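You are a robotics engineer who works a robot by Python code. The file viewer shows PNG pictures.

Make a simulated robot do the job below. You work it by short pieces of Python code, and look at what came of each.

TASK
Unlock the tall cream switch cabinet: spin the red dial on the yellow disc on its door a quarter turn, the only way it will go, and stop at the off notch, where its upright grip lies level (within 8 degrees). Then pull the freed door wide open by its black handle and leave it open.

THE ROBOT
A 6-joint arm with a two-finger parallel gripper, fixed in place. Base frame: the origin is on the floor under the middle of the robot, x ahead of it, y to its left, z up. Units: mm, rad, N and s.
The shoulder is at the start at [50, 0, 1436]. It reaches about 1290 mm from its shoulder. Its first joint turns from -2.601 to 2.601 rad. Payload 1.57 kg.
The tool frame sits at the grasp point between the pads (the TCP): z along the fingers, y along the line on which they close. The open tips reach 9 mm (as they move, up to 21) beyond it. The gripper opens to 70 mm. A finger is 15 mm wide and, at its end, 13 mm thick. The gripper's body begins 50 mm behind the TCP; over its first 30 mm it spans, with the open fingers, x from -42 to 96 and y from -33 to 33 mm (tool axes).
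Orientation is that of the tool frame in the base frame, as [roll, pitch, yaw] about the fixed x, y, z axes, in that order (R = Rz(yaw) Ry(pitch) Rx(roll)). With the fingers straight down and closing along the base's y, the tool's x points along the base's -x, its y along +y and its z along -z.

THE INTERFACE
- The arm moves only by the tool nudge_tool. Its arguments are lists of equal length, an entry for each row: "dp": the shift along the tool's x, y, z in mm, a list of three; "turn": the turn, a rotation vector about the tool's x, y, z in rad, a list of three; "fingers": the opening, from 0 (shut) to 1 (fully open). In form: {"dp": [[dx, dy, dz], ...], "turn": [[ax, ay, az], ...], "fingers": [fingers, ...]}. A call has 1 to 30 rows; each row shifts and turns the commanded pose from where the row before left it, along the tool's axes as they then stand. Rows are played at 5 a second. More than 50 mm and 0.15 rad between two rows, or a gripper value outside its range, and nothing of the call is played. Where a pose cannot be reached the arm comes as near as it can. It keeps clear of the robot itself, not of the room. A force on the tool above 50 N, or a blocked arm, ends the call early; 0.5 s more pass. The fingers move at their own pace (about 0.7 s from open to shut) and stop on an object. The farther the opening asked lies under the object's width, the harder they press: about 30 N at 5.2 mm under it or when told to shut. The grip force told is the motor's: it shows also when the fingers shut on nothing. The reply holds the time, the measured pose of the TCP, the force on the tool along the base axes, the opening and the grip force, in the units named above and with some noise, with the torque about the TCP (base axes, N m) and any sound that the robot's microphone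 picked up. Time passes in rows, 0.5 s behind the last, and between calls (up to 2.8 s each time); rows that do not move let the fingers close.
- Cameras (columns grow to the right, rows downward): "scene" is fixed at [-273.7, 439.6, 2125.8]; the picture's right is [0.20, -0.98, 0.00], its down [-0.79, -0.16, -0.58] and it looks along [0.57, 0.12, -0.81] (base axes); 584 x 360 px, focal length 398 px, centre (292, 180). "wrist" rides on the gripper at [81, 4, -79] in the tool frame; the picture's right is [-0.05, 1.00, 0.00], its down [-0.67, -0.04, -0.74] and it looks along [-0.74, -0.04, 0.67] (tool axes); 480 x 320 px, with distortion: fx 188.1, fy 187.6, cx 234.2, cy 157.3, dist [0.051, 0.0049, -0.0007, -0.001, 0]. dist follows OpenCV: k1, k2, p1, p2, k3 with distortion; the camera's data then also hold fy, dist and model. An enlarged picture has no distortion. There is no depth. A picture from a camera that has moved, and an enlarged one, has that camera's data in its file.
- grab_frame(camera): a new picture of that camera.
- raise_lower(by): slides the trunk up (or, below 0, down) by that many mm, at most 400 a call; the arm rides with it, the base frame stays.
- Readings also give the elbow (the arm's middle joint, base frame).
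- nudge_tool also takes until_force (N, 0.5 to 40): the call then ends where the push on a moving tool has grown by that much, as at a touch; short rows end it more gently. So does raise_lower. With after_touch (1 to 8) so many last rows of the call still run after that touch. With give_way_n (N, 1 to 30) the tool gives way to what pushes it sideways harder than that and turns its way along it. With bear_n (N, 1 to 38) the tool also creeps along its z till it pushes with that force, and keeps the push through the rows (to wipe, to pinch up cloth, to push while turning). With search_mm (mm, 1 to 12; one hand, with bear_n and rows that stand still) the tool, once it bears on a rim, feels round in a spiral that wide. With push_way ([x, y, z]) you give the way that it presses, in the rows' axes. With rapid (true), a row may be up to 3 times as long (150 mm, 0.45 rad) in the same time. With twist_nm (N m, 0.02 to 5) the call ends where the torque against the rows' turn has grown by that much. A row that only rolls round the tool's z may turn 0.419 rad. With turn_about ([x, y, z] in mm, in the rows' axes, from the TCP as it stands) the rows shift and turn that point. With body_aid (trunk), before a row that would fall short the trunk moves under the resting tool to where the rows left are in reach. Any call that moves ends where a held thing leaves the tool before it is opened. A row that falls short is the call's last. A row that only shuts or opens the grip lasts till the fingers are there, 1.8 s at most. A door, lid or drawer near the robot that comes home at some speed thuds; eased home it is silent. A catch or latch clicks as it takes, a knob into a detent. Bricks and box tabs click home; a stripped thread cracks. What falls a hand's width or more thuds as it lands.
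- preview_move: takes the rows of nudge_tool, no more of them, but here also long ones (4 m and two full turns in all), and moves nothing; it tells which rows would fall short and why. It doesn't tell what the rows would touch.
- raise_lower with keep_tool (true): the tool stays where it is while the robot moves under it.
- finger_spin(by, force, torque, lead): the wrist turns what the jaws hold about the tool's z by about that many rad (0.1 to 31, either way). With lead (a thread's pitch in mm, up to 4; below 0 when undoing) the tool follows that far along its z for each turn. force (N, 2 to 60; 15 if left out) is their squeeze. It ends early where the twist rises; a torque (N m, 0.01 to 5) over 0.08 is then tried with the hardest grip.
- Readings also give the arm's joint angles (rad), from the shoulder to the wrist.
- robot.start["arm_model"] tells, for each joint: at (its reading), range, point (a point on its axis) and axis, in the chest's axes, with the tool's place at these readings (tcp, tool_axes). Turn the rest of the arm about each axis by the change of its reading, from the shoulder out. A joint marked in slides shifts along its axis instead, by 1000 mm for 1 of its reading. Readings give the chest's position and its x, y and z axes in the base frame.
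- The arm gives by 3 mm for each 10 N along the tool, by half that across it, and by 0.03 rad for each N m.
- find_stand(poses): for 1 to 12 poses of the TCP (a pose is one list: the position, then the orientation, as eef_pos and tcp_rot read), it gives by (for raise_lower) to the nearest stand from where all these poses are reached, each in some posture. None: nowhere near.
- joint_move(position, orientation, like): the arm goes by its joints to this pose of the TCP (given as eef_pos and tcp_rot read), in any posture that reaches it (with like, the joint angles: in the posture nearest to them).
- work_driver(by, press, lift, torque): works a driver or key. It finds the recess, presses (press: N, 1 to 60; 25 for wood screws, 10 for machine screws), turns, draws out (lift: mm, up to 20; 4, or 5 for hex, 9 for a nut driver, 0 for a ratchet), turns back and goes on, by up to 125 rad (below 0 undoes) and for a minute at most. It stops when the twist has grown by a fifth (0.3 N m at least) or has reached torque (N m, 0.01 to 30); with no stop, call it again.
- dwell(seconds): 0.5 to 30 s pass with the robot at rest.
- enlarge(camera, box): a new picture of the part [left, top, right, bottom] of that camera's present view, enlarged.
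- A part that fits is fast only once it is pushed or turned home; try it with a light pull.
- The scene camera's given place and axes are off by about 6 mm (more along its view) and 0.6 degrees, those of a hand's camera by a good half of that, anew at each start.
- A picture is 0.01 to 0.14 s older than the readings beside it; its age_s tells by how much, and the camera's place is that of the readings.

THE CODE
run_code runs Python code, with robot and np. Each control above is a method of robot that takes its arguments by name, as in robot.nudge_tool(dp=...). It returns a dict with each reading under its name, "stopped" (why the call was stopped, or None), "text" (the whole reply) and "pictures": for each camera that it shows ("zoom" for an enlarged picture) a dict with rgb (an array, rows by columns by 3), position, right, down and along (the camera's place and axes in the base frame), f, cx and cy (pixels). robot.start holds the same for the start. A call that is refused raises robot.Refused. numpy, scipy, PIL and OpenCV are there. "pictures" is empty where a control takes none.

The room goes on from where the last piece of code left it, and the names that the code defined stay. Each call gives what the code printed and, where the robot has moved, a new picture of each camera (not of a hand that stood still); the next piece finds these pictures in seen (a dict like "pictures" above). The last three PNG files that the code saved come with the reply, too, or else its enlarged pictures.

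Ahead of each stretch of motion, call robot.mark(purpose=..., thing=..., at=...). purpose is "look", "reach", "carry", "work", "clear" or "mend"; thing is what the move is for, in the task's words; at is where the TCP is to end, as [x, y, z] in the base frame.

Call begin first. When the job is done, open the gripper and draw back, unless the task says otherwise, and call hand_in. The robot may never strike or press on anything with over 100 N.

Request:
begin()

```text
The code runs in /workdir/runs/start0.
time_s: 0.0
eef_pos: [931.8, -31.4, 1248.7]
tcp_rot: [-3.142, -0.001, -3.141]
force: [-0.3, -0.2, -0.7]
moment: [0.03, 0.01, -0.03]
opening: 69.5
grip_force: 0.1
joint angles: [0.037, 0.0, 0.173, 0.229, 0.0, -1.571, -0.037]
elbow: [834.4, -29.9, 1437.1]
trunk travel left (down, up): [-931.0, 39.0]
chest position: [0.5, 0.4, 1436.1]
chest axes: [[1.0, 0.0, 0.0], [0.0, 1.0, 0.0], [0.0, 0.0, 1.0]]
at 0 s; pictures: scene, wrist
```

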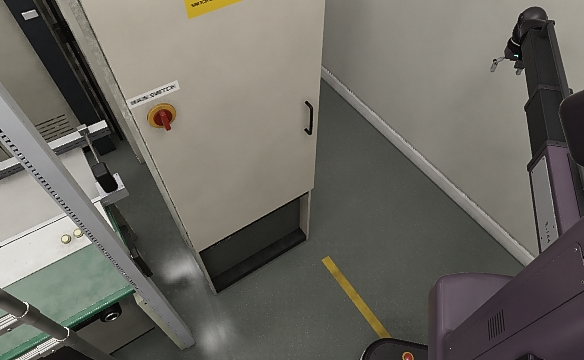

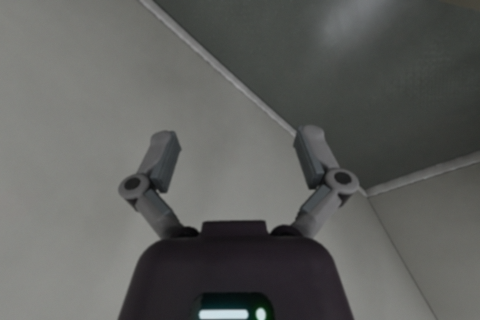

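```python
import json
s=robot.start
for k,v in s.items():
    if k!='pictures': print(k, v)
for c,p in s['pictures'].items():
    print(c,{k:v for k,v in p.items() if k!='rgb'})
from PIL import Image
Image.fromarray(s['pictures']['scene']['rgb']).resize((1752,1080),Image.LANCZOS).save('scene_big.png')
z1=robot.enlarge(camera='scene',box=[115,70,215,150])
z2=robot.enlarge(camera='scene',box=[265,80,355,150])
for z in (z1,z2):
    print({k:v for k,v in z['pictures']['zoom'].items() if k!='rgb'}, z['pictures']['zoom']['rgb'].shape)
Image.fromarray(z1['pictures']['zoom']['rgb']).save('z1.png')
Image.fromarray(z2['pictures']['zoom']['rgb']).save('z2.png')
```

```text
stopped None
text time_s: 0.0
eef_pos: [931.8, -31.4, 1248.7]
tcp_rot: [-3.142, -0.001, -3.141]
force: [-0.3, -0.2, -0.7]
moment: [0.03, 0.01, -0.03]
opening: 69.5
grip_force: 0.1
joint angles: [0.037, 0.0, 0.173, 0.229, 0.0, -1.571, -0.037]
elbow: [834.4, -29.9, 1437.1]
trunk travel left (down, up): [-931.0, 39.0]
chest position: [0.5, 0.4, 1436.1]
chest axes: [[1.0, 0.0, 0.0], [0.0, 1.0, 0.0], [0.0, 0.0, 1.0]]
time_s 0.0
eef_pos [931.8, -31.4, 1248.7]
tcp_rot [-3.142, -0.001, -3.141]
force [-0.3, -0.2, -0.7]
moment [0.03, 0.01, -0.03]
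opening 69.5
grip_force 0.1
joint angles [0.037, 0.0, 0.173, 0.229, 0.0, -1.571, -0.037]
elbow [834.4, -29.9, 1437.1]
trunk travel left (down, up) [-931.0, 39.0]
chest position [0.5, 0.4, 1436.1]
chest axes [[1.0, 0.0, 0.0], [0.0, 1.0, 0.0], [0.0, 0.0, 1.0]]
arm_model {'at': [0.03613, 0.00017, 0.17331, 0.22934, 0.0, -1.5708, -0.03613], 'range': [[-2.56563, 2.56563], [0.0, 0.0], [0.0, 0.31416], [0.0, 0.31416], [-2.86234, 2.86234], [-2.00713, 2.00713], [-3.00197, 3.00197]], 'point': [[50.0, 0.0, -109.8], [50.0, 0.0, 0.2], [582.9, -19.2, 0.2], [832.1, -28.2, 0.2], [832.1, -28.2, 0.2], [932.0, -31.8, 0.2], [932.0, -31.8, -64.8]], 'axis': [[0.0, 0.0, -1.0], [0.0, 0.0, 0.0], [0.9994, -0.036, 0.0], [0.9994, -0.036, 0.0], [0.9994, -0.036, 0.0], [-0.036, -0.9994, 0.0001], [0.0, -0.0001, -1.0]], 'slides': [False, False, True, True, False, False, False], 'tcp': [932.0, -31.9, -185.9], 'tool_axes': [[-1.0, 0.0, 0.0], [0.0, 1.0, -0.0001], [0.0, -0.0001, -1.0]]}
scene {'position': array([-273.7,  439.6, 2125.8]), 'right': array([ 0.2027, -0.9793,  0.    ]), 'down': array([-0.7946, -0.1644, -0.5845]), 'along': array([ 0.5724,  0.1184, -0.8114]), 'f': 398.5, 'cx': 292.0, 'cy': 180.0, 'age_s': 0.124}
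wrist {'position': array([ 851.9,  -26.8, 1328.5]), 'right': array([5.270e-02, 9.986e-01, 2.000e-04]), 'down': array([ 0.6668, -0.0353,  0.7444]), 'along': array([ 0.7433, -0.0391, -0.6678]), 'f': 188.1, 'cx': 234.2, 'cy': 157.3, 'fy': 187.6, 'dist': array([ 0.051 ,  0.0049, -0.0007, -0.001 ,  0.    ]), 'model': 'radial', 'age_s': 0.114}
{'position': array([-273.7,  439.6, 2125.8]), 'right': array([ 0.2027, -0.9793,  0.    ]), 'down': array([-0.7946, -0.1644, -0.5845]), 'along': array([ 0.5724,  0.1184, -0.8114]), 'f': 1793.2, 'cx': 863.5, 'cy': 495.0, 'age_s': 0.124} (360, 584, 3)
{'position': array([-273.7,  439.6, 2125.8]), 'right': array([ 0.2027, -0.9793,  0.    ]), 'down': array([-0.7946, -0.1644, -0.5845]), 'along': array([ 0.5724,  0.1184, -0.8114]), 'f': 2049.4, 'cx': 199.4, 'cy': 514.3, 'age_s': 0.124} (360, 584, 3)
at 0 s; pictures: scene_big.png, z1.png, z2.png
```

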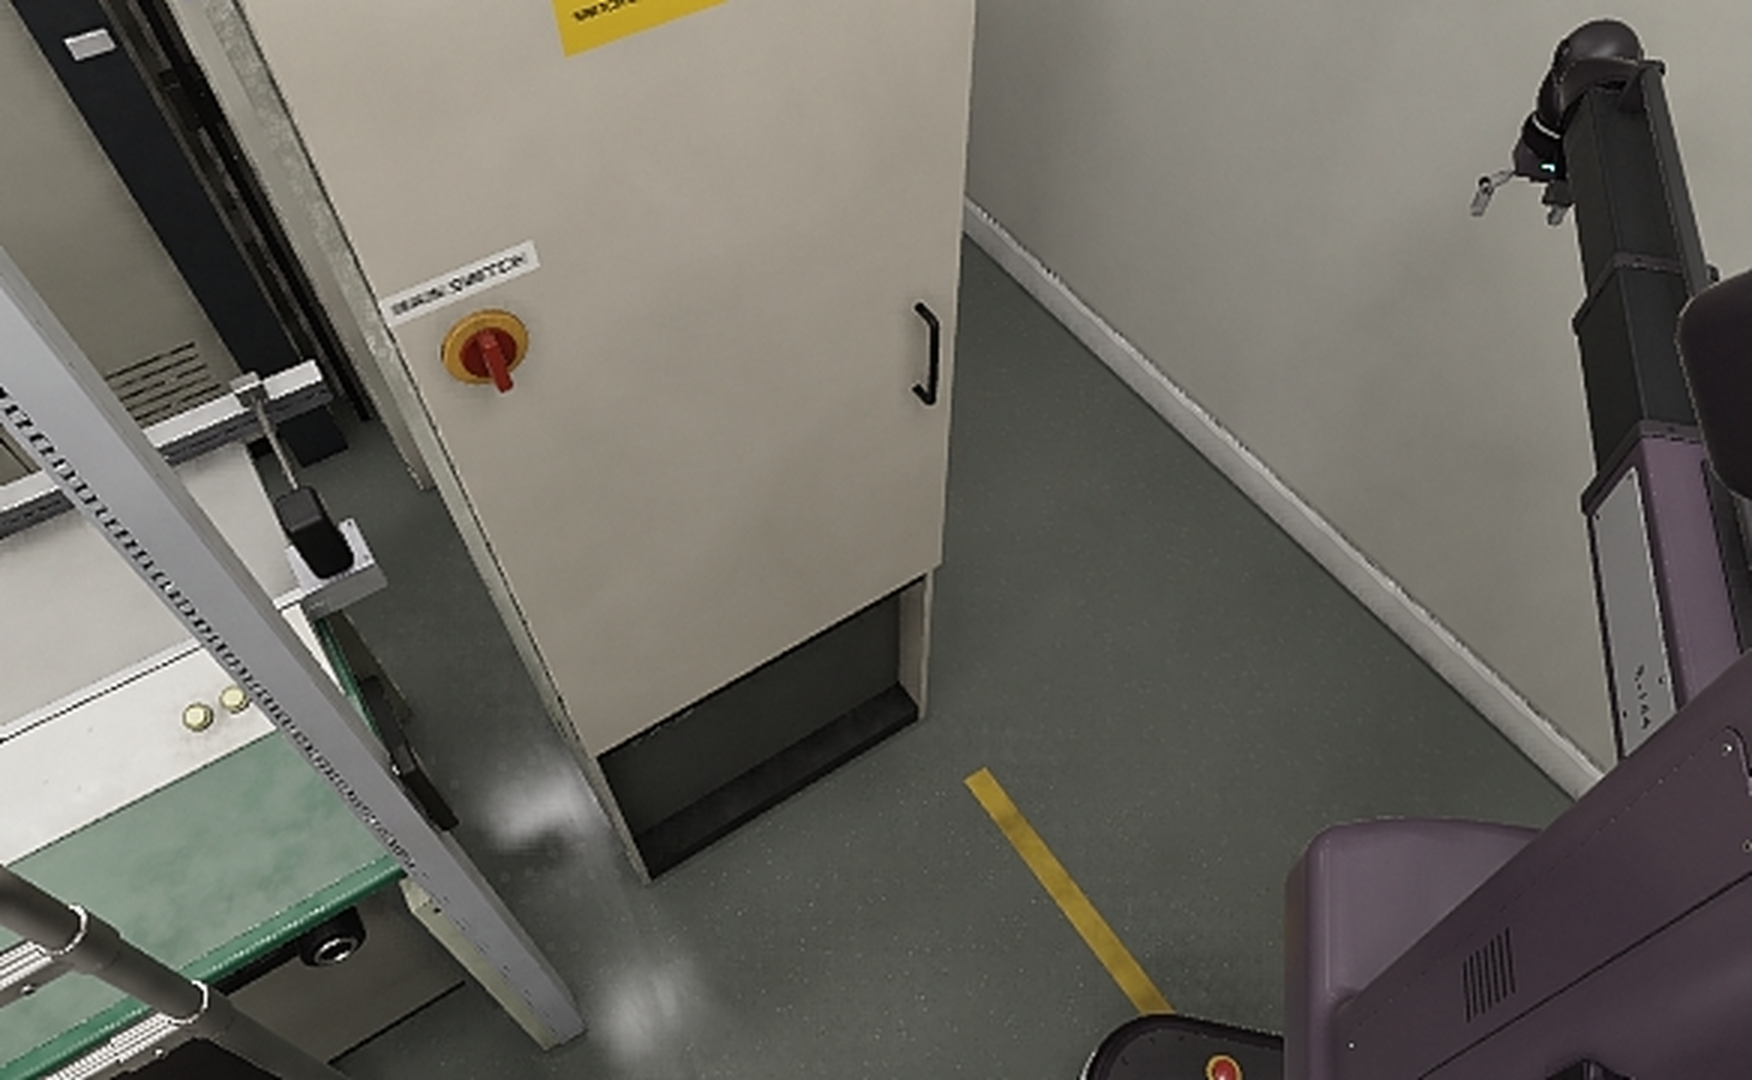

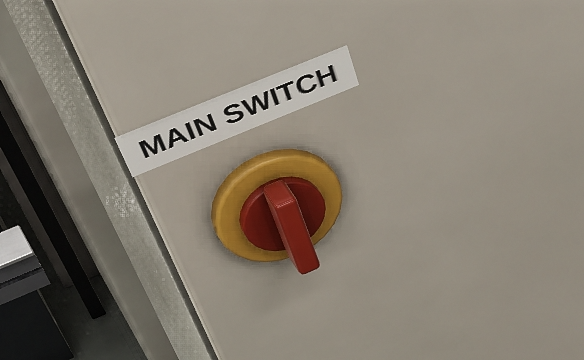

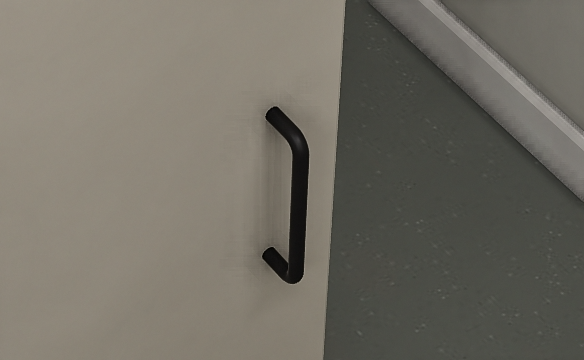

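```python
S=s['pictures']['scene']
def ray(p,u,v):
    d=np.array(p['along'])+np.array(p['right'])*(u-p['cx'])/p['f']+np.array(p['down'])*(v-p['cy'])/p['f']
    return np.array(p['position'],float),d/np.linalg.norm(d)
def onz(p,u,v,z=0):
    o,d=ray(p,u,v); return o+d*(z-o[2])/d[2]
def onplane(p,u,v,P,n):
    o,d=ray(p,u,v); return o+d*np.dot(np.array(P)-o,n)/np.dot(d,n)
def proj(p,X):
    d=np.array(X,float)-np.array(p['position']); z=d@np.array(p['along'])
    return np.array([p['cx']+p['f']*(d@np.array(p['right']))/z,p['cy']+p['f']*(d@np.array(p['down']))/z])
zs=[]
for i,b in enumerate([[180,230,270,310],[265,170,355,250],[90,0,190,70]]):
    z=robot.enlarge(camera='scene',box=b)['pictures']['zoom']; zs.append(z)
    Image.fromarray(z['rgb']).resize((1168,720),Image.LANCZOS).save(f'c{i}.png')
    print({k:v for k,v in z.items() if k in('f','cx','cy')})
for nm,(u,v) in dict(L=(650,882),R=(922,720),wall1=(965,235),wall2=(1570,800),post=(550,1050),post2=(586,1032),tape=(975,775),back=(420,490)).items():
    print(nm,onz(S,u/3,v/3))
```

```text
{'f': 1793.2, 'cx': 593.5, 'cy': -225.0}
{'f': 1793.2, 'cx': 211.0, 'cy': 45.0}
{'f': 2049.4, 'cx': 1073.7, 'cy': 925.7}
L [392.6810017  996.78335446   0.        ]
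R [814.86417679 571.87923336   0.        ]
wall1 [2262.73475795  720.25844347    0.        ]
wall2 [ 897.92030188 -660.87412693    0.        ]
post [  83.32245167 1071.50281752    0.        ]
post2 [ 122.8210256  1022.19810711    0.        ]
tape [719.99142843 451.04594587   0.        ]
back [1153.44325783 1787.03736913    0.        ]
at 0 s; pictures: c0.png, c1.png, c2.png
```

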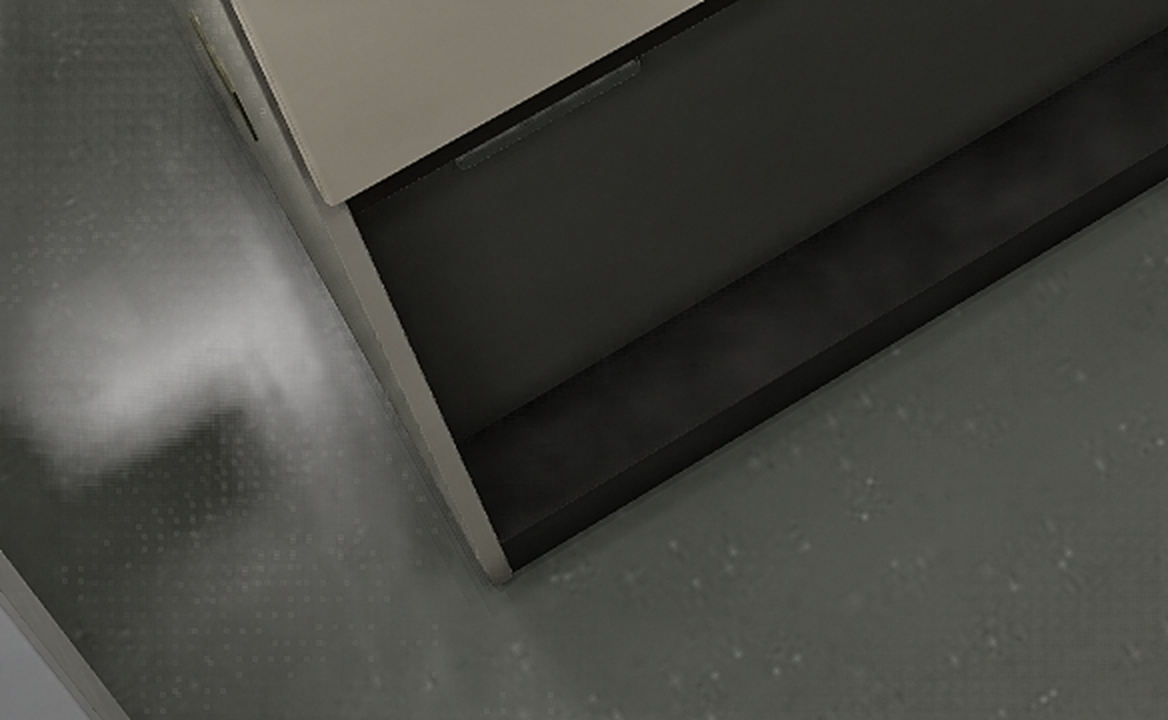

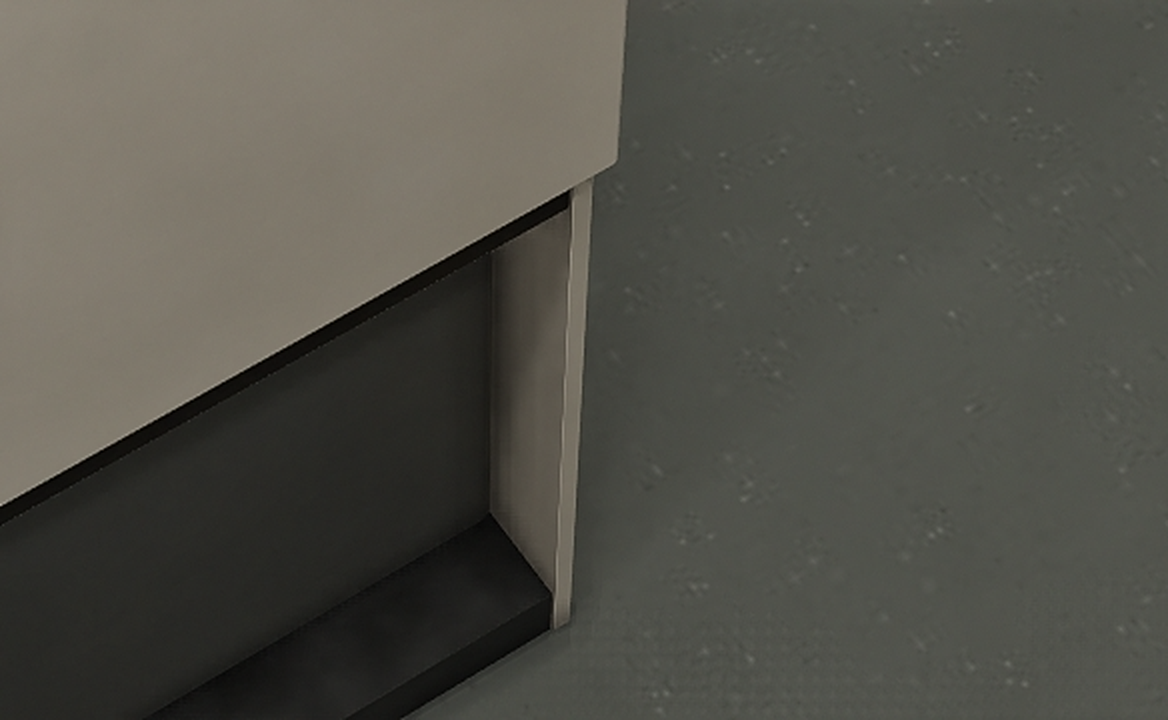

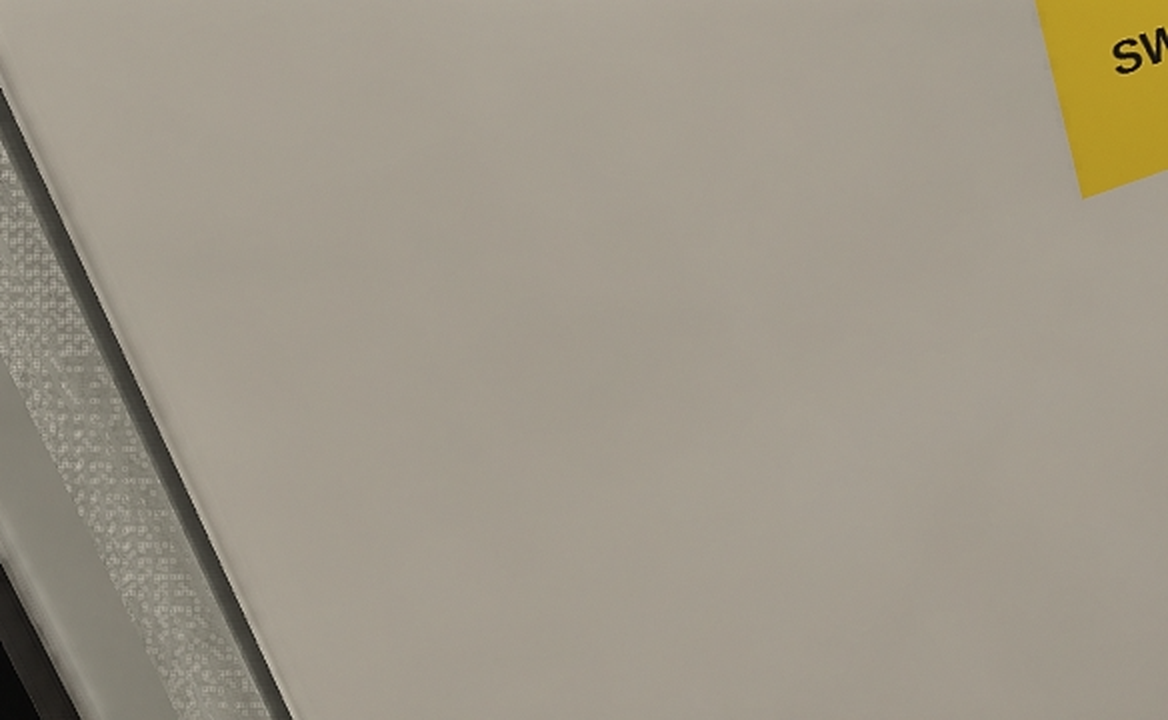

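```python
np.set_printoptions(precision=1,suppress=True)
L=onz(zs[0],497/2,586/2); R=onz(zs[1],570/2,622/2); Lb=onz(zs[0],512/2,575/2); Rb=onz(zs[1],553/2,630/2)
print(L,R,np.linalg.norm(R-L),Lb,Rb)
e=(R-L)/np.linalg.norm(R-L); n=np.array([e[1],-e[0],0]) # outwards
print(e*1000,n*1000,np.degrees(np.arctan2(-n[1],-n[0])))
Z1=z1['pictures']['zoom'];Z2=z2['pictures']['zoom']
def loc(X): return np.array([(X-L)@e,(X-L)@n,X[2]])
for off in (15,20,25,30):
    P=L+n*off
    print('off',off)
    print(' door bl',loc(onplane(zs[0],333/2,205/2,P,n)),' br',loc(onplane(zs[1],617/2,160/2,P,n)), 'r edge',loc(onplane(Z2,345,0,P,n)),loc(onplane(Z2,324,358,P,n)), 'l edge',loc(onplane(Z1,55,0,P,n)),loc(onplane(Z1,219,358,P,n)))
    X=onplane(Z1,277,205,P,n);print(' dial',X,loc(X), 'edge',loc(onplane(Z1,211,220,P,n)),loc(onplane(Z1,342,190,P,n)))
    for uv in ((272,114),(269,255)):
        X=onplane(Z2,*uv,P,n);print(' handle foot',X,loc(X))
P=L+n*22
for off in (20,30,40,50):
    print(off,[loc(onplane(Z2,*uv,P+n*off,n)) for uv in ((300,150),(295,275))],[loc(onplane(Z1,*uv,P+n*off,n)) for uv in ((284,205),(310,270))])
```

```text
[ 385.3 1002.     0. ] [822.  566.5   0. ] 616.7336294047018 [393.6 995.2   0. ] [813.9 576.4   0. ]
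[ 708.1 -706.1    0. ] [-706.1 -708.1    0. ] 45.07791836065902
off 15
 door bl [  1.3  15.  552.9]  br [614.   15.  556.5] r edge [ 606.5   15.  1214.5] [611.9  15.  840.5] l edge [  -6.6   15.  1528.3] [  -5.4   15.  1243.7]
 dial [ 418.8  947.3 1343.5] [  62.3   15.  1343.5] edge [  23.    15.  1352.7] [ 102.6   15.  1334.3]
 handle foot [ 763.9  603.2 1141.2] [ 549.7   15.  1141.2]
 handle foot [765.5 601.6 998.5] [552.   15.  998.5]
off 20
 door bl [  0.8  20.  562.2]  br [610.   20.  565.7] r edge [ 602.5   20.  1219.9] [607.9  20.  848.1] l edge [  -6.9   20.  1531.8] [  -5.8   20.  1248.9]
 dial [ 414.7  944.4 1348.1] [  61.5   20.  1348.1] edge [  22.4   20.  1357.2] [ 101.6   20.  1339. ]
 handle foot [ 757.8  602.2 1147. ] [ 546.1   20.  1147. ]
 handle foot [ 759.4  600.6 1005.1] [ 548.3   20.  1005.1]
off 25
 door bl [  0.4  25.  571.5]  br [606.  25. 575.] r edge [ 598.5   25.  1225.3] [603.9  25.  855.7] l edge [  -7.3   25.  1535.3] [  -6.2   25.  1254.1]
 dial [ 410.7  941.4 1352.7] [  60.8   25.  1352.7] edge [  21.9   25.  1361.8] [ 100.6   25.  1343.6]
 handle foot [ 751.7  601.2 1152.8] [ 542.4   25.  1152.8]
 handle foot [ 753.3  599.6 1011.7] [ 544.7   25.  1011.7]
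off 30
 door bl [  0.   30.  580.7]  br [602.   30.  584.2] r edge [ 594.5   30.  1230.6] [599.8  30.  863.2] l edge [  -7.7   30.  1538.9] [  -6.6   30.  1259.3]
 dial [ 406.6  938.4 1357.3] [  60.    30.  1357.3] edge [  21.3   30.  1366.3] [  99.5   30.  1348.3]
 handle foot [ 745.6  600.3 1158.6] [ 538.8   30.  1158.6]
 handle foot [ 747.2  598.7 1018.4] [ 541.    30.  1018.4]
20 [array([ 555.1,   42. , 1126.2]), array([556.8,  42. , 998.3])] [array([  61.9,   42. , 1366.3]), array([  63.2,   42. , 1309.6])]
30 [array([ 547.5,   52. , 1138.3]), array([ 549.2,   52. , 1012. ])] [array([  60.3,   52. , 1375.6]), array([  61.6,   52. , 1319.5])]
40 [array([ 539.9,   62. , 1150.5]), array([ 541.6,   62. , 1025.7])] [array([  58.7,   62. , 1384.8]), array([  60. ,   62. , 1329.5])]
50 [array([ 532.3,   72. , 1162.7]), array([ 533.9,   72. , 1039.5])] [array([  57.1,   72. , 1394. ]), array([  58.3,   72. , 1339.4])]
at 0 s; pictures: none, as the robot has not moved
```

```python
zz=[]
for i,b in enumerate([[137,98,187,138],[285,95,330,140],[170,0,260,40]]):
    z=robot.enlarge(camera='scene',box=b)['pictures']['zoom']; zz.append(z)
    Image.fromarray(z['rgb']).resize((1168,720),Image.LANCZOS).save(f'c{i}.png')
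    print({k:v for k,v in z.items() if k in('f','cx','cy')})
```

```text
{'f': 3586.4, 'cx': 1462.0, 'cy': 738.0}
{'f': 3188.0, 'cx': 168.0, 'cy': 680.0}
{'f': 2585.8, 'cx': 791.6, 'cy': 1168.0}
at 0 s; pictures: c0.png, c1.png, c2.png
```

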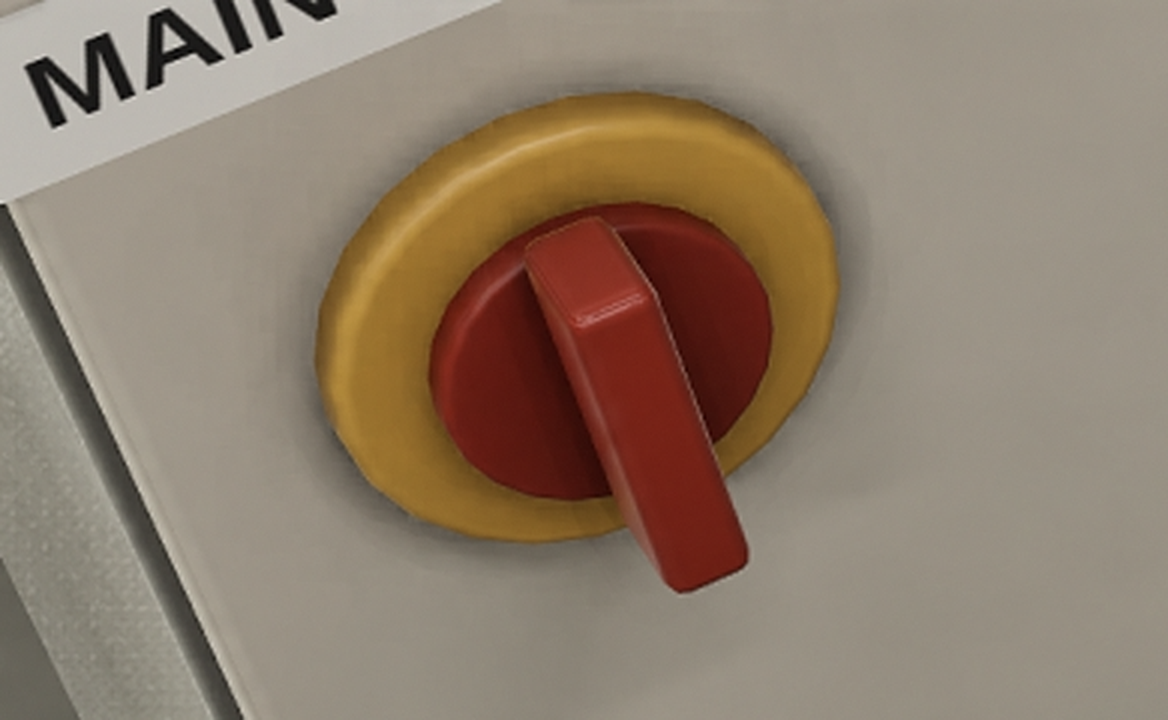

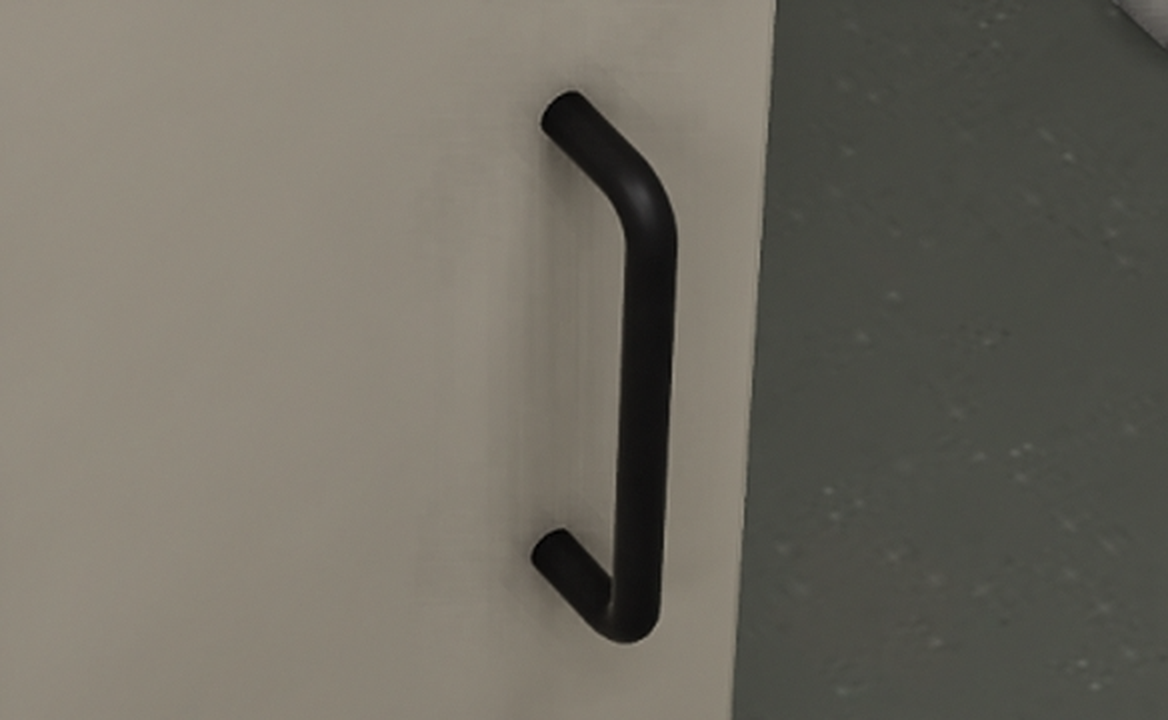

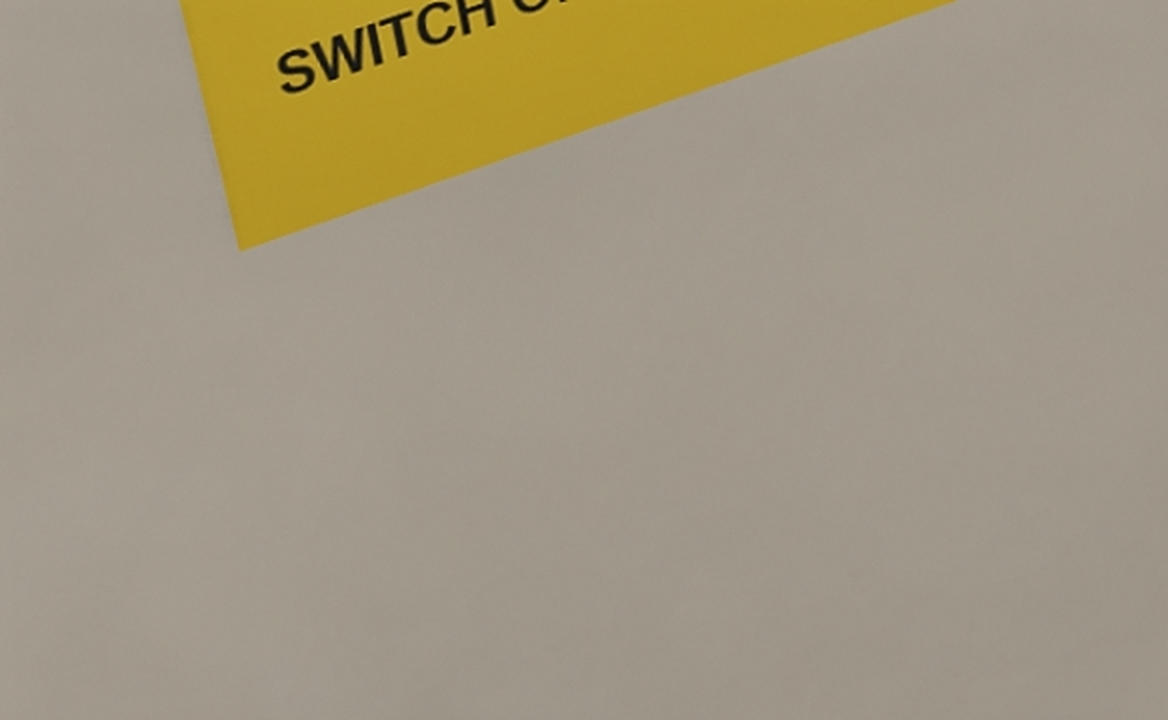

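```python
from scipy.spatial.transform import Rotation as Rot, Slerp
np.set_printoptions(precision=3,suppress=True)
def Rof(r): return Rot.from_euler('xyz',r['tcp_rot']).as_matrix()
def Rtool(phi,roll=0,pitch=0):
    # tool z level at heading phi, camera (x) below; roll about tool z; pitch down
    z=np.array([np.cos(phi)*np.cos(pitch),np.sin(phi)*np.cos(pitch),-np.sin(pitch)]); y=np.array([-np.sin(phi),np.cos(phi),0]); x=np.cross(y,z)
    return np.c_[x,y,z]@Rot.from_rotvec([0,0,roll]).as_matrix()
def rows(poses,p0,R0):
    dp=[];tn=[]
    for p,Rm in poses:
        dp.append((R0.T@(np.array(p)-p0)).tolist()); tn.append(Rot.from_matrix(R0.T@Rm).as_rotvec().tolist()); p0=np.array(p,float);R0=Rm
    return dp,tn
def fk(yaw,r,h,j4,j5,j6):
    Rz=Rot.from_rotvec([0,0,yaw]).as_matrix()
    R0=np.c_[[0,0,-1],[0,1,0],[1,0,0]].astype(float)
    Rm=Rz@Rot.from_rotvec([j4,0,0]).as_matrix()@Rot.from_rotvec([0,-j5,0]).as_matrix()@Rot.from_rotvec([j6,0,0]).as_matrix()@R0
    W=np.array([50+r*np.cos(yaw),r*np.sin(yaw),h])
    return W+186.1*Rm[:,2],Rm
def ik(p,Rm):
    W=np.array(p)-186.1*Rm[:,2]; yaw=np.arctan2(W[1],W[0]-50); r=np.hypot(W[1],W[0]-50)
    R0=np.c_[[0,0,-1],[0,1,0],[1,0,0]].astype(float)
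    M=Rot.from_rotvec([0,0,-yaw]).as_matrix()@Rm@R0.T
    a,b,c=Rot.from_matrix(M).as_euler('XYX')
    return np.array([yaw,r,W[2],a,-b,c])
print(fk(-0.037,882.4,1436,0,-1.571,-0.037), Rof(s))
q0=ik(s['eef_pos'],Rof(s));print(q0)
phi0=np.arctan2(-n[1],-n[0])
dial0=np.array([413,943,1350.])
Rd=Rtool(phi0)
pre=dial0+n*150
print(ik(pre,Rd),ik(dial0+n*25,Rd),ik(dial0+n*25,Rtool(phi0,-np.pi/2)))
def pose6(p,Rm): return list(map(float,p))+Rot.from_matrix(Rm).as_euler('xyz').tolist()
print(robot.find_stand(poses=[pose6(pre,Rd),pose6(dial0+n*25,Rd),pose6(dial0+n*25,Rtool(phi0,-np.pi/2))])['text'])
q1=ik(pre,Rd)
N=28
poses=[fk(*(q0+(q1-q0)*t)) for t in np.linspace(0,1,N+1)[1:]]
dp,tn=rows(poses,np.array(s['eef_pos']),Rof(s))
print(np.linalg.norm(dp,axis=1).max(),np.linalg.norm(tn,axis=1).max())
for p,Rm in poses[::3]: print(p,loc(p))
print(robot.preview_move(dp=dp,turn=tn,fingers=[1]*N)['text'])
```

```text
(array([ 931.758,  -32.64 , 1249.9  ]), array([[-1.,  0., -0.],
       [-0.,  1.,  0.],
       [ 0.,  0., -1.]])) [[-1.    -0.001 -0.001]
 [-0.001  1.     0.   ]
 [ 0.001  0.    -1.   ]]
[  -0.036  882.548 1434.8      0.      -1.572   -0.036]
[   1.394  716.13  1350.      -1.571   -0.608    1.571] [   1.307  821.859 1350.      -1.571   -0.521    1.571] [   1.307  821.859 1350.      -1.571   -0.521    0.   ]
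solution.py:74: UserWarning: Gimbal lock detected. Setting third angle to zero since it is not possible to uniquely determine all angles.
by: None
49.66915794308907 0.09181585250017513
[ 932.877    3.235 1246.064] [1092.991  320.491 1246.064]
[ 928.474  107.996 1242.932] [1015.898  249.423 1242.932]
[ 911.6    214.421 1246.576] [ 928.798  185.982 1246.576]
[ 880.299  322.27  1256.113] [ 830.478  131.721 1256.113]
[ 832.254  430.098 1270.254] [ 720.317   89.298 1270.254]
[ 765.373  535.111 1287.4  ] [ 598.807   62.169 1287.4  ]
[ 678.41   633.273 1305.755] [ 467.913   54.072 1305.755]
[ 571.494  719.679 1323.463] [ 331.195   68.389 1323.463]
[ 446.489  789.123 1338.739] [ 193.646  107.49  1338.739]
[ 307.078  836.79  1350.   ] [  61.274  172.182 1350.   ]
would fall short: row 1, 3, 9, 10, 11, 12, 13, 14, 15, 16, 17, 18, 19, 20, 21, 22, 23, 24, 25, 26, 27, 28 (row 1: the arm can't take that pose from this posture; short by 12.0 mm and 0.017 rad; no clear posture reaches the last pose from here; with body_aid the robot looks for a place from which the rows are in reach)
at 0 s; pictures: scene, wrist
```

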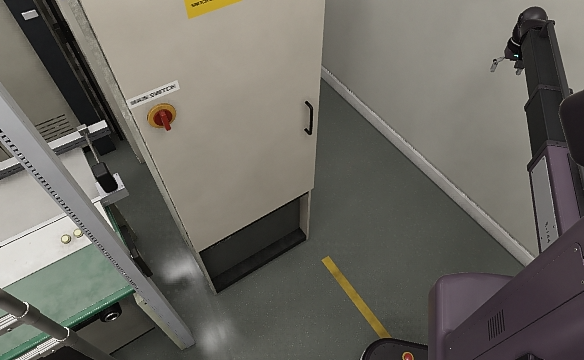

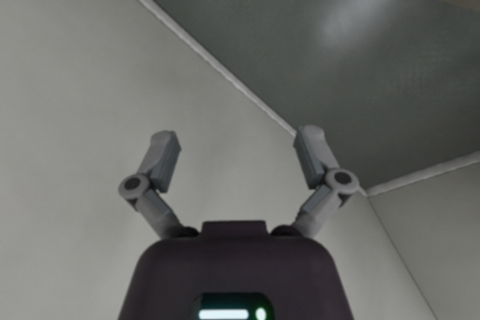

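```python
import warnings; warnings.simplefilter('ignore')
p0=np.array(s['eef_pos']);R0=Rof(s)
def prev(poses,p0=None,R0=None):
    p0=np.array(cur['eef_pos']) if p0 is None else p0; R0=Rof(cur) if R0 is None else R0
    dp,tn=rows(poses,p0,R0)
    return robot.preview_move(dp=dp,turn=tn,fingers=[1]*len(dp))['text']
cur=s
for nm,(p,Rm) in dict(start=(p0,R0),pre=(pre,Rd),at=(dial0+n*25,Rd),ccw=(dial0+n*25,Rtool(phi0,-np.pi/2)),cw=(dial0+n*25,Rtool(phi0,np.pi/2)),top=(dial0+n*25,Rtool(phi0,np.pi)),pitched=(dial0+n*25,Rtool(phi0,0,0.2))).items():
    print(nm,robot.find_stand(poses=[pose6(p,Rm)])['text'])
for dz in (-10,-30,-50,-80,20):
    print(dz,prev([(p0+[0,0,dz],R0)]))
for dq in ([0.1,0,0,0,0,0],[0,-50,0,0,0,0],[0,0,0,-0.1,0,0],[0,0,0,0,0.1,0],[0,0,0,0,0,0.1],[1.4,-150,0,0,0,0]):
    print(dq,prev([fk(*(q0+np.array(dq)*t)) for t in ((1,) if dq[0]<1 else np.linspace(0,1,20)[1:])]))
```

```text
start by: 0.0
pre by: None
at by: None
ccw by: None
cw by: None
top by: None
pitched by: None
-10 would fall short: row 1 (row 1: the arm can't take that pose from this posture; short by 10.0 mm and 0.0 rad; no clear posture reaches the last pose from here; with body_aid the robot looks for a place from which the rows are in reach)
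-30 would fall short: row 1 (row 1: the arm can't take that pose from this posture; short by 30.0 mm and 0.0 rad; no clear posture reaches the last pose from here; with body_aid the robot looks for a place from which the rows are in reach)
-50 would fall short: row 1 (row 1: the arm can't take that pose from this posture; short by 49.0 mm and 0.0 rad; the last pose is in reach with the trunk moved by -50.0 mm; with body_aid the robot looks for a place from which the rows are in reach)
-80 would fall short: row 1 (row 1: the arm can't take that pose from this posture; short by 79.0 mm and 0.0 rad; no clear posture reaches the last pose from here; with body_aid the robot looks for a place from which the rows are in reach)
20 would fall short: row 1 (row 1: the arm can't take that pose from this posture; short by 20.0 mm and 0.0 rad; no clear posture reaches the last pose from here; with body_aid the robot looks for a place from which the rows are in reach)
[0.1, 0, 0, 0, 0, 0] every row is in reach
[0, -50, 0, 0, 0, 0] every row is in reach
[0, 0, 0, -0.1, 0, 0] every row is in reach
[0, 0, 0, 0, 0.1, 0] every row is in reach
[0, 0, 0, 0, 0, 0.1] every row is in reach
[1.4, -150, 0, 0, 0, 0] every row is in reach
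at 0 s; pictures: scene, wrist
```

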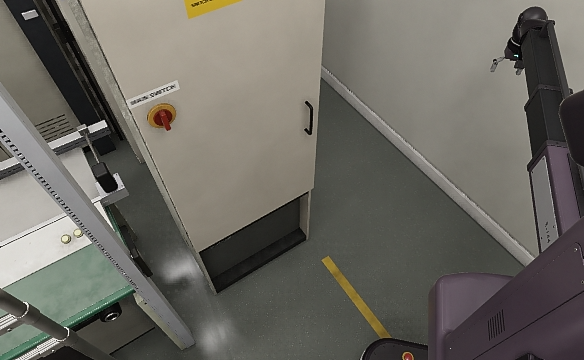

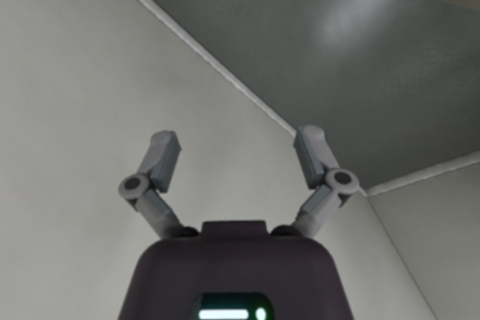

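```python
import cv2
zg=robot.enlarge(camera='scene',box=[470,0,570,90])['pictures']['zoom']
im=cv2.resize(zg['rgb'],None,fx=2,fy=2,interpolation=cv2.INTER_CUBIC)
for X in [p0+R0@np.array([0,35,9]),p0+R0@np.array([0,-35,9]),p0,np.array([932,-31.4,1436.]),np.array(s['elbow']),np.array(s['pictures']['wrist']['position'])]:
    u=proj(zg,X)*2; cv2.circle(im,(int(u[0]),int(u[1])),3,(255,0,0),-1); print(u)
Image.fromarray(im).save('g.png')
# long vertical edges of the door
ze=robot.enlarge(camera='scene',box=[70,0,350,300])['pictures']['zoom']
Image.fromarray(ze['rgb']).save('e.png')
zb=robot.enlarge(camera='scene',box=[0,200,220,360])['pictures']['zoom']
Image.fromarray(cv2.resize(zb['rgb'],None,fx=2,fy=2,interpolation=cv2.INTER_CUBIC)).save('b.png')
```

```text
[408.715 575.048]
[580.354 596.92 ]
[503.299 568.844]
[715.96  165.343]
[750.108 316.799]
[598.565 532.855]
at 0 s; pictures: g.png, e.png, b.png
```

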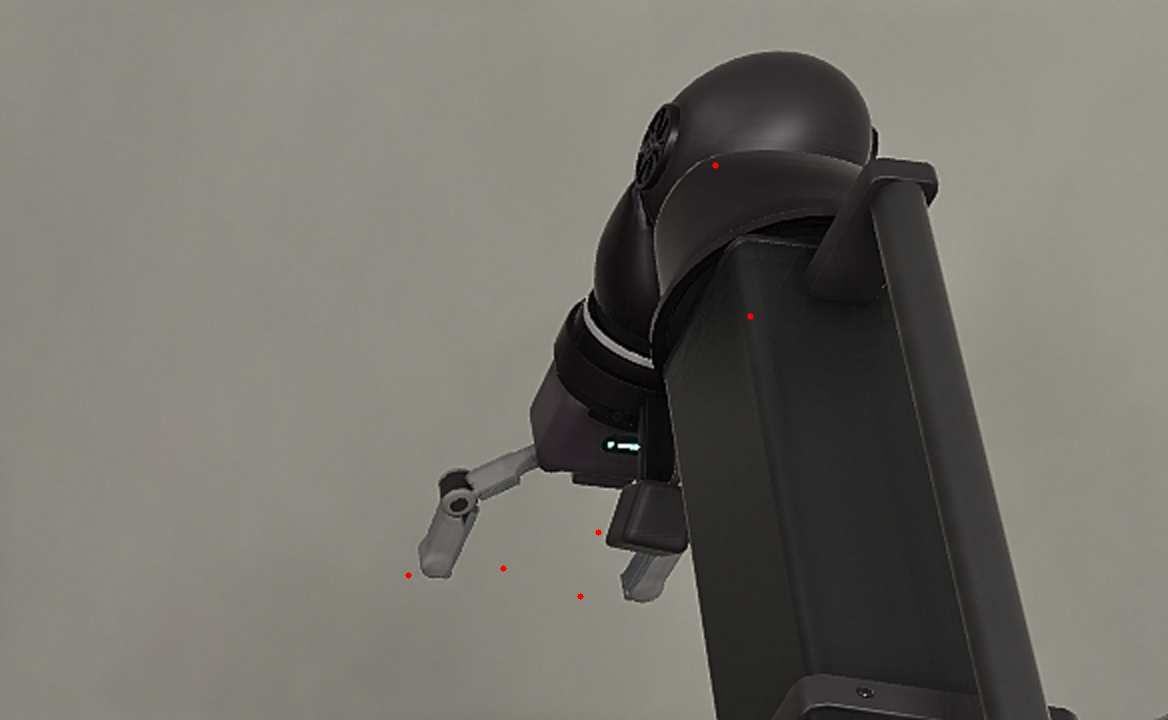

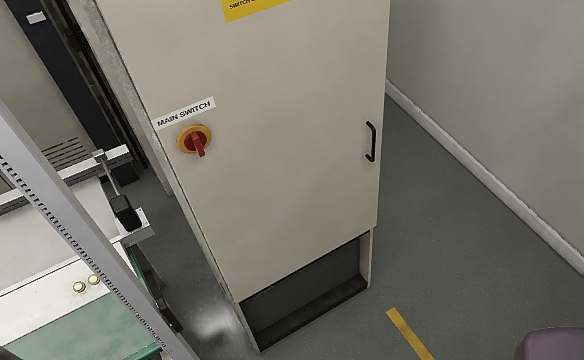

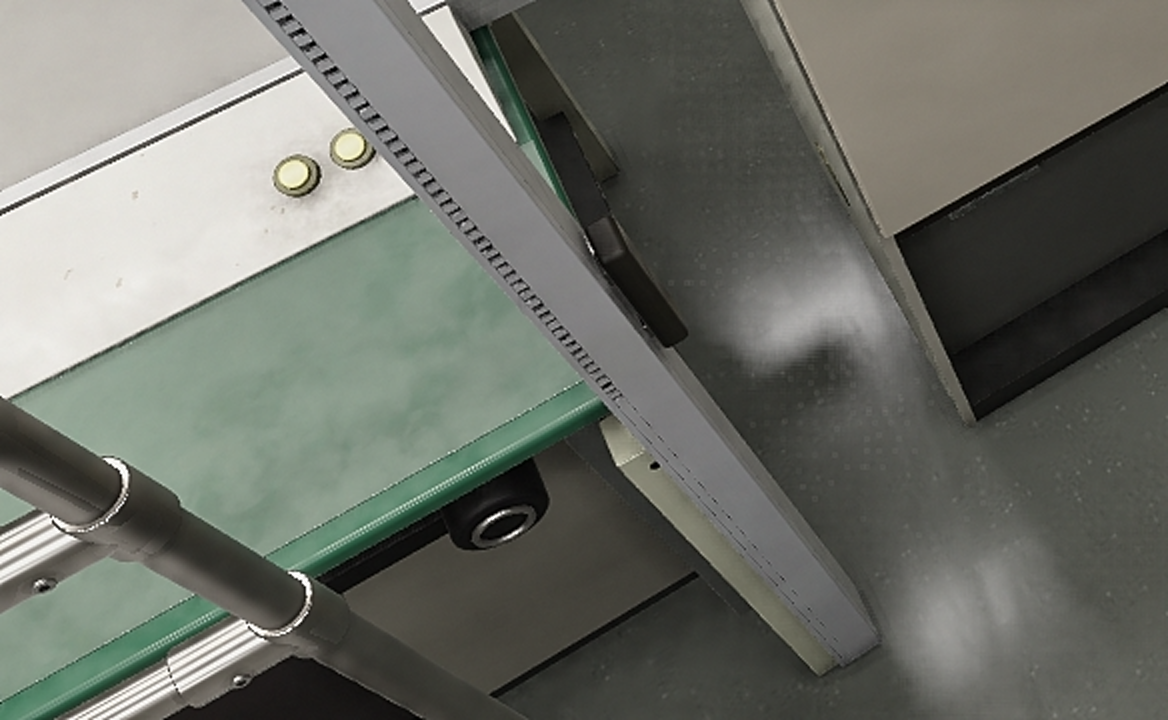

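```python
from scipy.optimize import least_squares
def nuv(p,u,v): return np.array([(u-p['cx'])/p['f'],(v-p['cy'])/p['f']])
Rc0=np.c_[S['right'],S['down'],S['along']]; C0=np.array(S['position'],float)
U,_,Vt=np.linalg.svd(Rc0); Rc0=U@Vt
def cam(x): return Rot.from_rotvec(x[:3]).as_matrix()@Rc0, C0+x[3:6]
def pj(x,X):
    Rc,C=cam(x); d=Rc.T@(np.array(X)-C); return d[:2]/d[2]
def bp(x,m,P,nn):
    Rc,C=cam(x); d=Rc@np.r_[m,1]; return C+d*((P-C)@nn)/(d@nn)
zhat=np.array([0,0,1.])
obs_tip=[(p0+R0@np.array([0,0,5]),nuv(zg,539/2,581/2))]
mL=nuv(zs[0],512/2,575/2); mR=nuv(zs[1],553/2,630/2)
left=[nuv(zs[2],0,60/2),nuv(zs[2],300/2,715/2),nuv(zs[0],333/2,205/2)]
left=[nuv(zs[2],0,88/2),nuv(zs[2],292/2,718/2),nuv(zs[0],325/2,200/2)]
right=[nuv(S,976/3,2/3),nuv(zz[1],776/2,0),nuv(zz[1],732/2,718/2),nuv(zs[1],617/2,160/2)]
bot=[nuv(zs[0],345/2,202/2),nuv(zs[1],617/2,160/2)]
def frame(x):
    a=bp(x,mL,np.zeros(3),zhat); b=bp(x,mR,np.zeros(3),zhat); ee=(b-a)/np.linalg.norm(b-a); return a,ee,np.array([ee[1],-ee[0],0])
def res(x):
    r=list(x[:3]/0.007)+list(x[3:6]/4)
    for X,m in obs_tip: r+=list((pj(x,X)-m)/0.0015)
    a,ee,nn=frame(x); P=a+nn*22
    l=np.array([(bp(x,m,P,nn)-a)@ee for m in left]); r+=list((l-l.mean())/1.0)
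    l2=np.array([(bp(x,m,P,nn)-a)@ee for m in right]); r+=list((l2-l2.mean())/1.0)
    r.append((bp(x,bot[0],P,nn)[2]-bp(x,bot[1],P,nn)[2])/1.5)
    return np.array(r)
xf=least_squares(res,np.zeros(6),x_scale=[.01]*3+[5]*3).x
print(xf,res(xf))
a,ee,nn=frame(xf);print(a,ee,nn,np.degrees(np.arctan2(-nn[1],-nn[0])))
for off in (18,22,26):
    P=a+nn*off
    print(off,'disc',bp(xf,nuv(zz[0],577/2,318/2),P+nn*3,nn),'handle feet',bp(xf,nuv(Z2,272,114),P,nn),bp(xf,nuv(Z2,269,255),P,nn),'left',bp(xf,left[1],P,nn),'right',bp(xf,right[1],P,nn))
```

```text
[0.009 0.001 0.005 1.182 0.884 1.044] [ 1.241  0.1    0.71   0.296  0.221  0.261 -0.079 -0.22   0.078  0.023
 -0.101 -0.139  0.05   0.307 -0.218 -3.482]
[ 392.206 1019.38     0.   ] [ 0.71  -0.704  0.   ] [-0.704 -0.71   0.   ] 45.23024307435596
18 disc [ 420.64   961.594 1343.8  ] handle feet [ 770.297  618.961 1136.569] [770.825 618.438 993.974] left [ 373.919 1012.167 1528.561] right [ 811.728  577.862 1140.894]
22 disc [ 417.409  959.165 1347.45 ] handle feet [ 765.453  618.132 1141.169] [765.979 617.611 999.236] left [ 370.916 1009.511 1531.34 ] right [ 806.692  577.224 1145.474]
26 disc [ 414.178  956.736 1351.1  ] handle feet [ 760.609  617.303 1145.769] [ 761.132  616.784 1004.499] left [ 367.913 1006.856 1534.119] right [ 801.655  576.586 1150.054]
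at 0 s; pictures: none, as the robot has not moved
```

```python
n=nn.copy(); e=ee.copy(); phi0=np.arctan2(-n[1],-n[0]); Rd=Rtool(phi0)
dial0=np.array([417.4,959.2,1347.5])
pre=dial0+n*147
robot.mark(purpose='reach',thing='red dial',at=pre.tolist())
cur=robot.raise_lower(by=-88)
print(cur['text'])
def ss(t): t=np.clip(t,0,1); return t*t*(3-2*t)
qa=ik(cur['eef_pos'],Rof(cur)); qb=ik(pre,Rd); qb[2]=qa[2]
N=30
T=np.linspace(0,1,N+1)[1:]
def ease(t,a=0.15):
    t=np.clip(t,0,1); v=1/(1-a)
    return np.where(t<a,v*t*t/(2*a),np.where(t>1-a,1-v*(1-t)**2/(2*a),v*(t-a/2)))
poses=[]
for t in T:
    u=float(ease(t,0.1)); q=qa+(qb-qa)*u
    q[1]=qa[1]+(640-qa[1])*ss(u/0.55)+(qb[1]-640)*ss((u-0.62)/0.38)
    poses.append(fk(*q))
dp,tn=rows(poses,np.array(cur['eef_pos']),Rof(cur))
print(np.linalg.norm(dp,axis=1),np.linalg.norm(tn,axis=1).max())
print([round(float((p-dial0)@n)) for p,_ in poses])
print(robot.preview_move(dp=dp,turn=tn,fingers=[1]*N)['text'])
```

```text
time_s: 1.6
eef_pos: [931.4, -32.6, 1161.3]
tcp_rot: [-3.142, -0.001, -3.141]
force: [-0.6, 0.1, -0.2]
moment: [0.04, -0.01, 0.03]
opening: 69.5
grip_force: 0.1
joint angles: [0.037, 0.0, 0.173, 0.229, 0.0, -1.571, -0.037]
elbow: [833.9, -28.0, 1346.9]
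trunk travel left (down, up): [-843.0, 127.0]
chest position: [1.1, -0.4, 1348.0]
chest axes: [[1.0, 0.0, 0.0001], [0.0, 1.0, 0.0], [-0.0001, 0.0, 1.0]]
[ 6.053 18.063 29.988 36.171 36.629 37.117 37.47  37.59  37.433 37.003
 36.359 35.616 34.958 34.644 35.001 36.376 38.572 39.77  41.328 44.135
 46.929 49.408 51.429 52.923 53.876 54.318 54.323 45.053 26.9    8.944] 0.09441381780581495
[337, 323, 301, 280, 264, 252, 244, 239, 236, 236, 236, 236, 234, 231, 225, 215, 202, 191, 180, 167, 153, 139, 128, 119, 114, 115, 123, 134, 143, 147]
every row is in reach
at 2 s; pictures: scene, wrist
```

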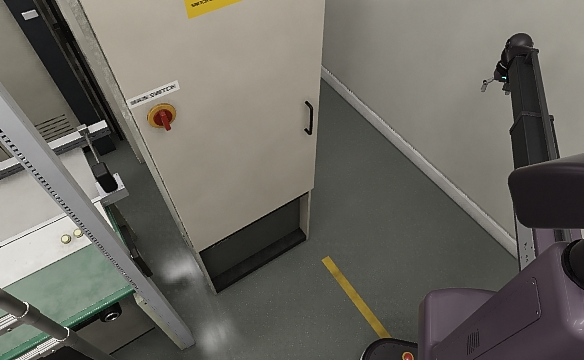

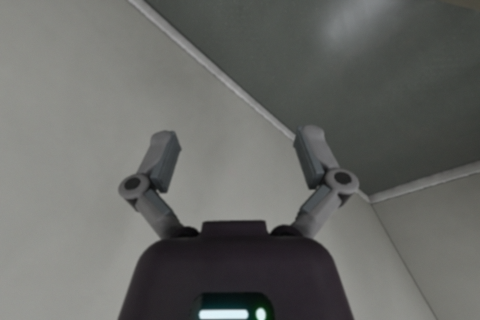

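```python
def resample(fn,N,a=0.12,wrot=330):
    U=np.linspace(0,1,401); Ps=[fn(u) for u in U]
    d=[0]+[max(np.linalg.norm(Ps[i+1][0]-Ps[i][0]),wrot*Rot.from_matrix(Ps[i][1].T@Ps[i+1][1]).magnitude()) for i in range(400)]
    c=np.cumsum(d)/np.sum(d)
    return [fn(float(np.interp(float(ease(t,a)),c,U))) for t in np.linspace(0,1,N+1)[1:]]
d0=(np.array(cur['eef_pos'])-dial0)@n
def fn(u):
    q=qa+(qb-qa)*u
    want=147+(d0-147)*(1-u)**1.5
    p,Rm=fk(*q); rad=np.array([np.cos(q[0]),np.sin(q[0]),0])
    q[1]+=(want-(p-dial0)@n)/(rad@n)
    return fk(*q)
poses=resample(fn,30,0.1)
dp,tn=rows(poses,np.array(cur['eef_pos']),Rof(cur))
print(np.linalg.norm(dp,axis=1).max(),np.linalg.norm(tn,axis=1).max(),[round(ik(*P)[1]) for P in poses])
fg=list(np.clip(np.linspace(1.3,0.6,30),0,1))
pv=robot.preview_move(dp=dp,turn=tn,fingers=fg)['text'];print(pv)
if pv.startswith('every') and np.linalg.norm(dp,axis=1).max()<50:
    cur=robot.nudge_tool(dp=dp,turn=tn,fingers=fg); print(cur['text']); cmd=poses[-1]; print(cmd)
```

```text
40.89885570419405 0.09246692725060958 [877, 864, 841, 815, 791, 768, 747, 727, 709, 693, 679, 666, 656, 647, 640, 636, 633, 633, 634, 637, 643, 650, 658, 669, 681, 695, 710, 723, 732, 735]
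every row is in reach
time_s: 6.6
eef_pos: [478.2, 676.7, 1315.8]
tcp_rot: [-2.755, 1.38, -2.325]
force: [-0.7, 0.4, -1.0]
moment: [0.03, 0.03, 0.03]
opening: 53.5
grip_force: 0.1
joint angles: [-1.162, 0.0, 0.065, 0.11, -1.314, -0.757, 1.309]
elbow: [268.8, 513.8, 1345.0]
out of reach, approached as far as the arm can: row 23 (row 23: the arm can't take that pose from this posture; short by 20.0 mm and 0.035 rad)
joints allow a turn about the tool's z of: [1.571, -4.189]
trunk travel left (down, up): [-843.0, 127.0]
chest position: [1.5, -0.6, 1348.1]
chest axes: [[1.0, 0.0, -0.0002], [0.0, 1.0, 0.0002], [0.0002, -0.0002, 1.0]]
(array([ 313.874,  854.838, 1347.4  ]), array([[-0.   , -0.71 ,  0.704],
       [-0.   ,  0.704,  0.71 ],
       [-1.   , -0.   , -0.   ]]))
at 7 s; pictures: scene, wrist
```

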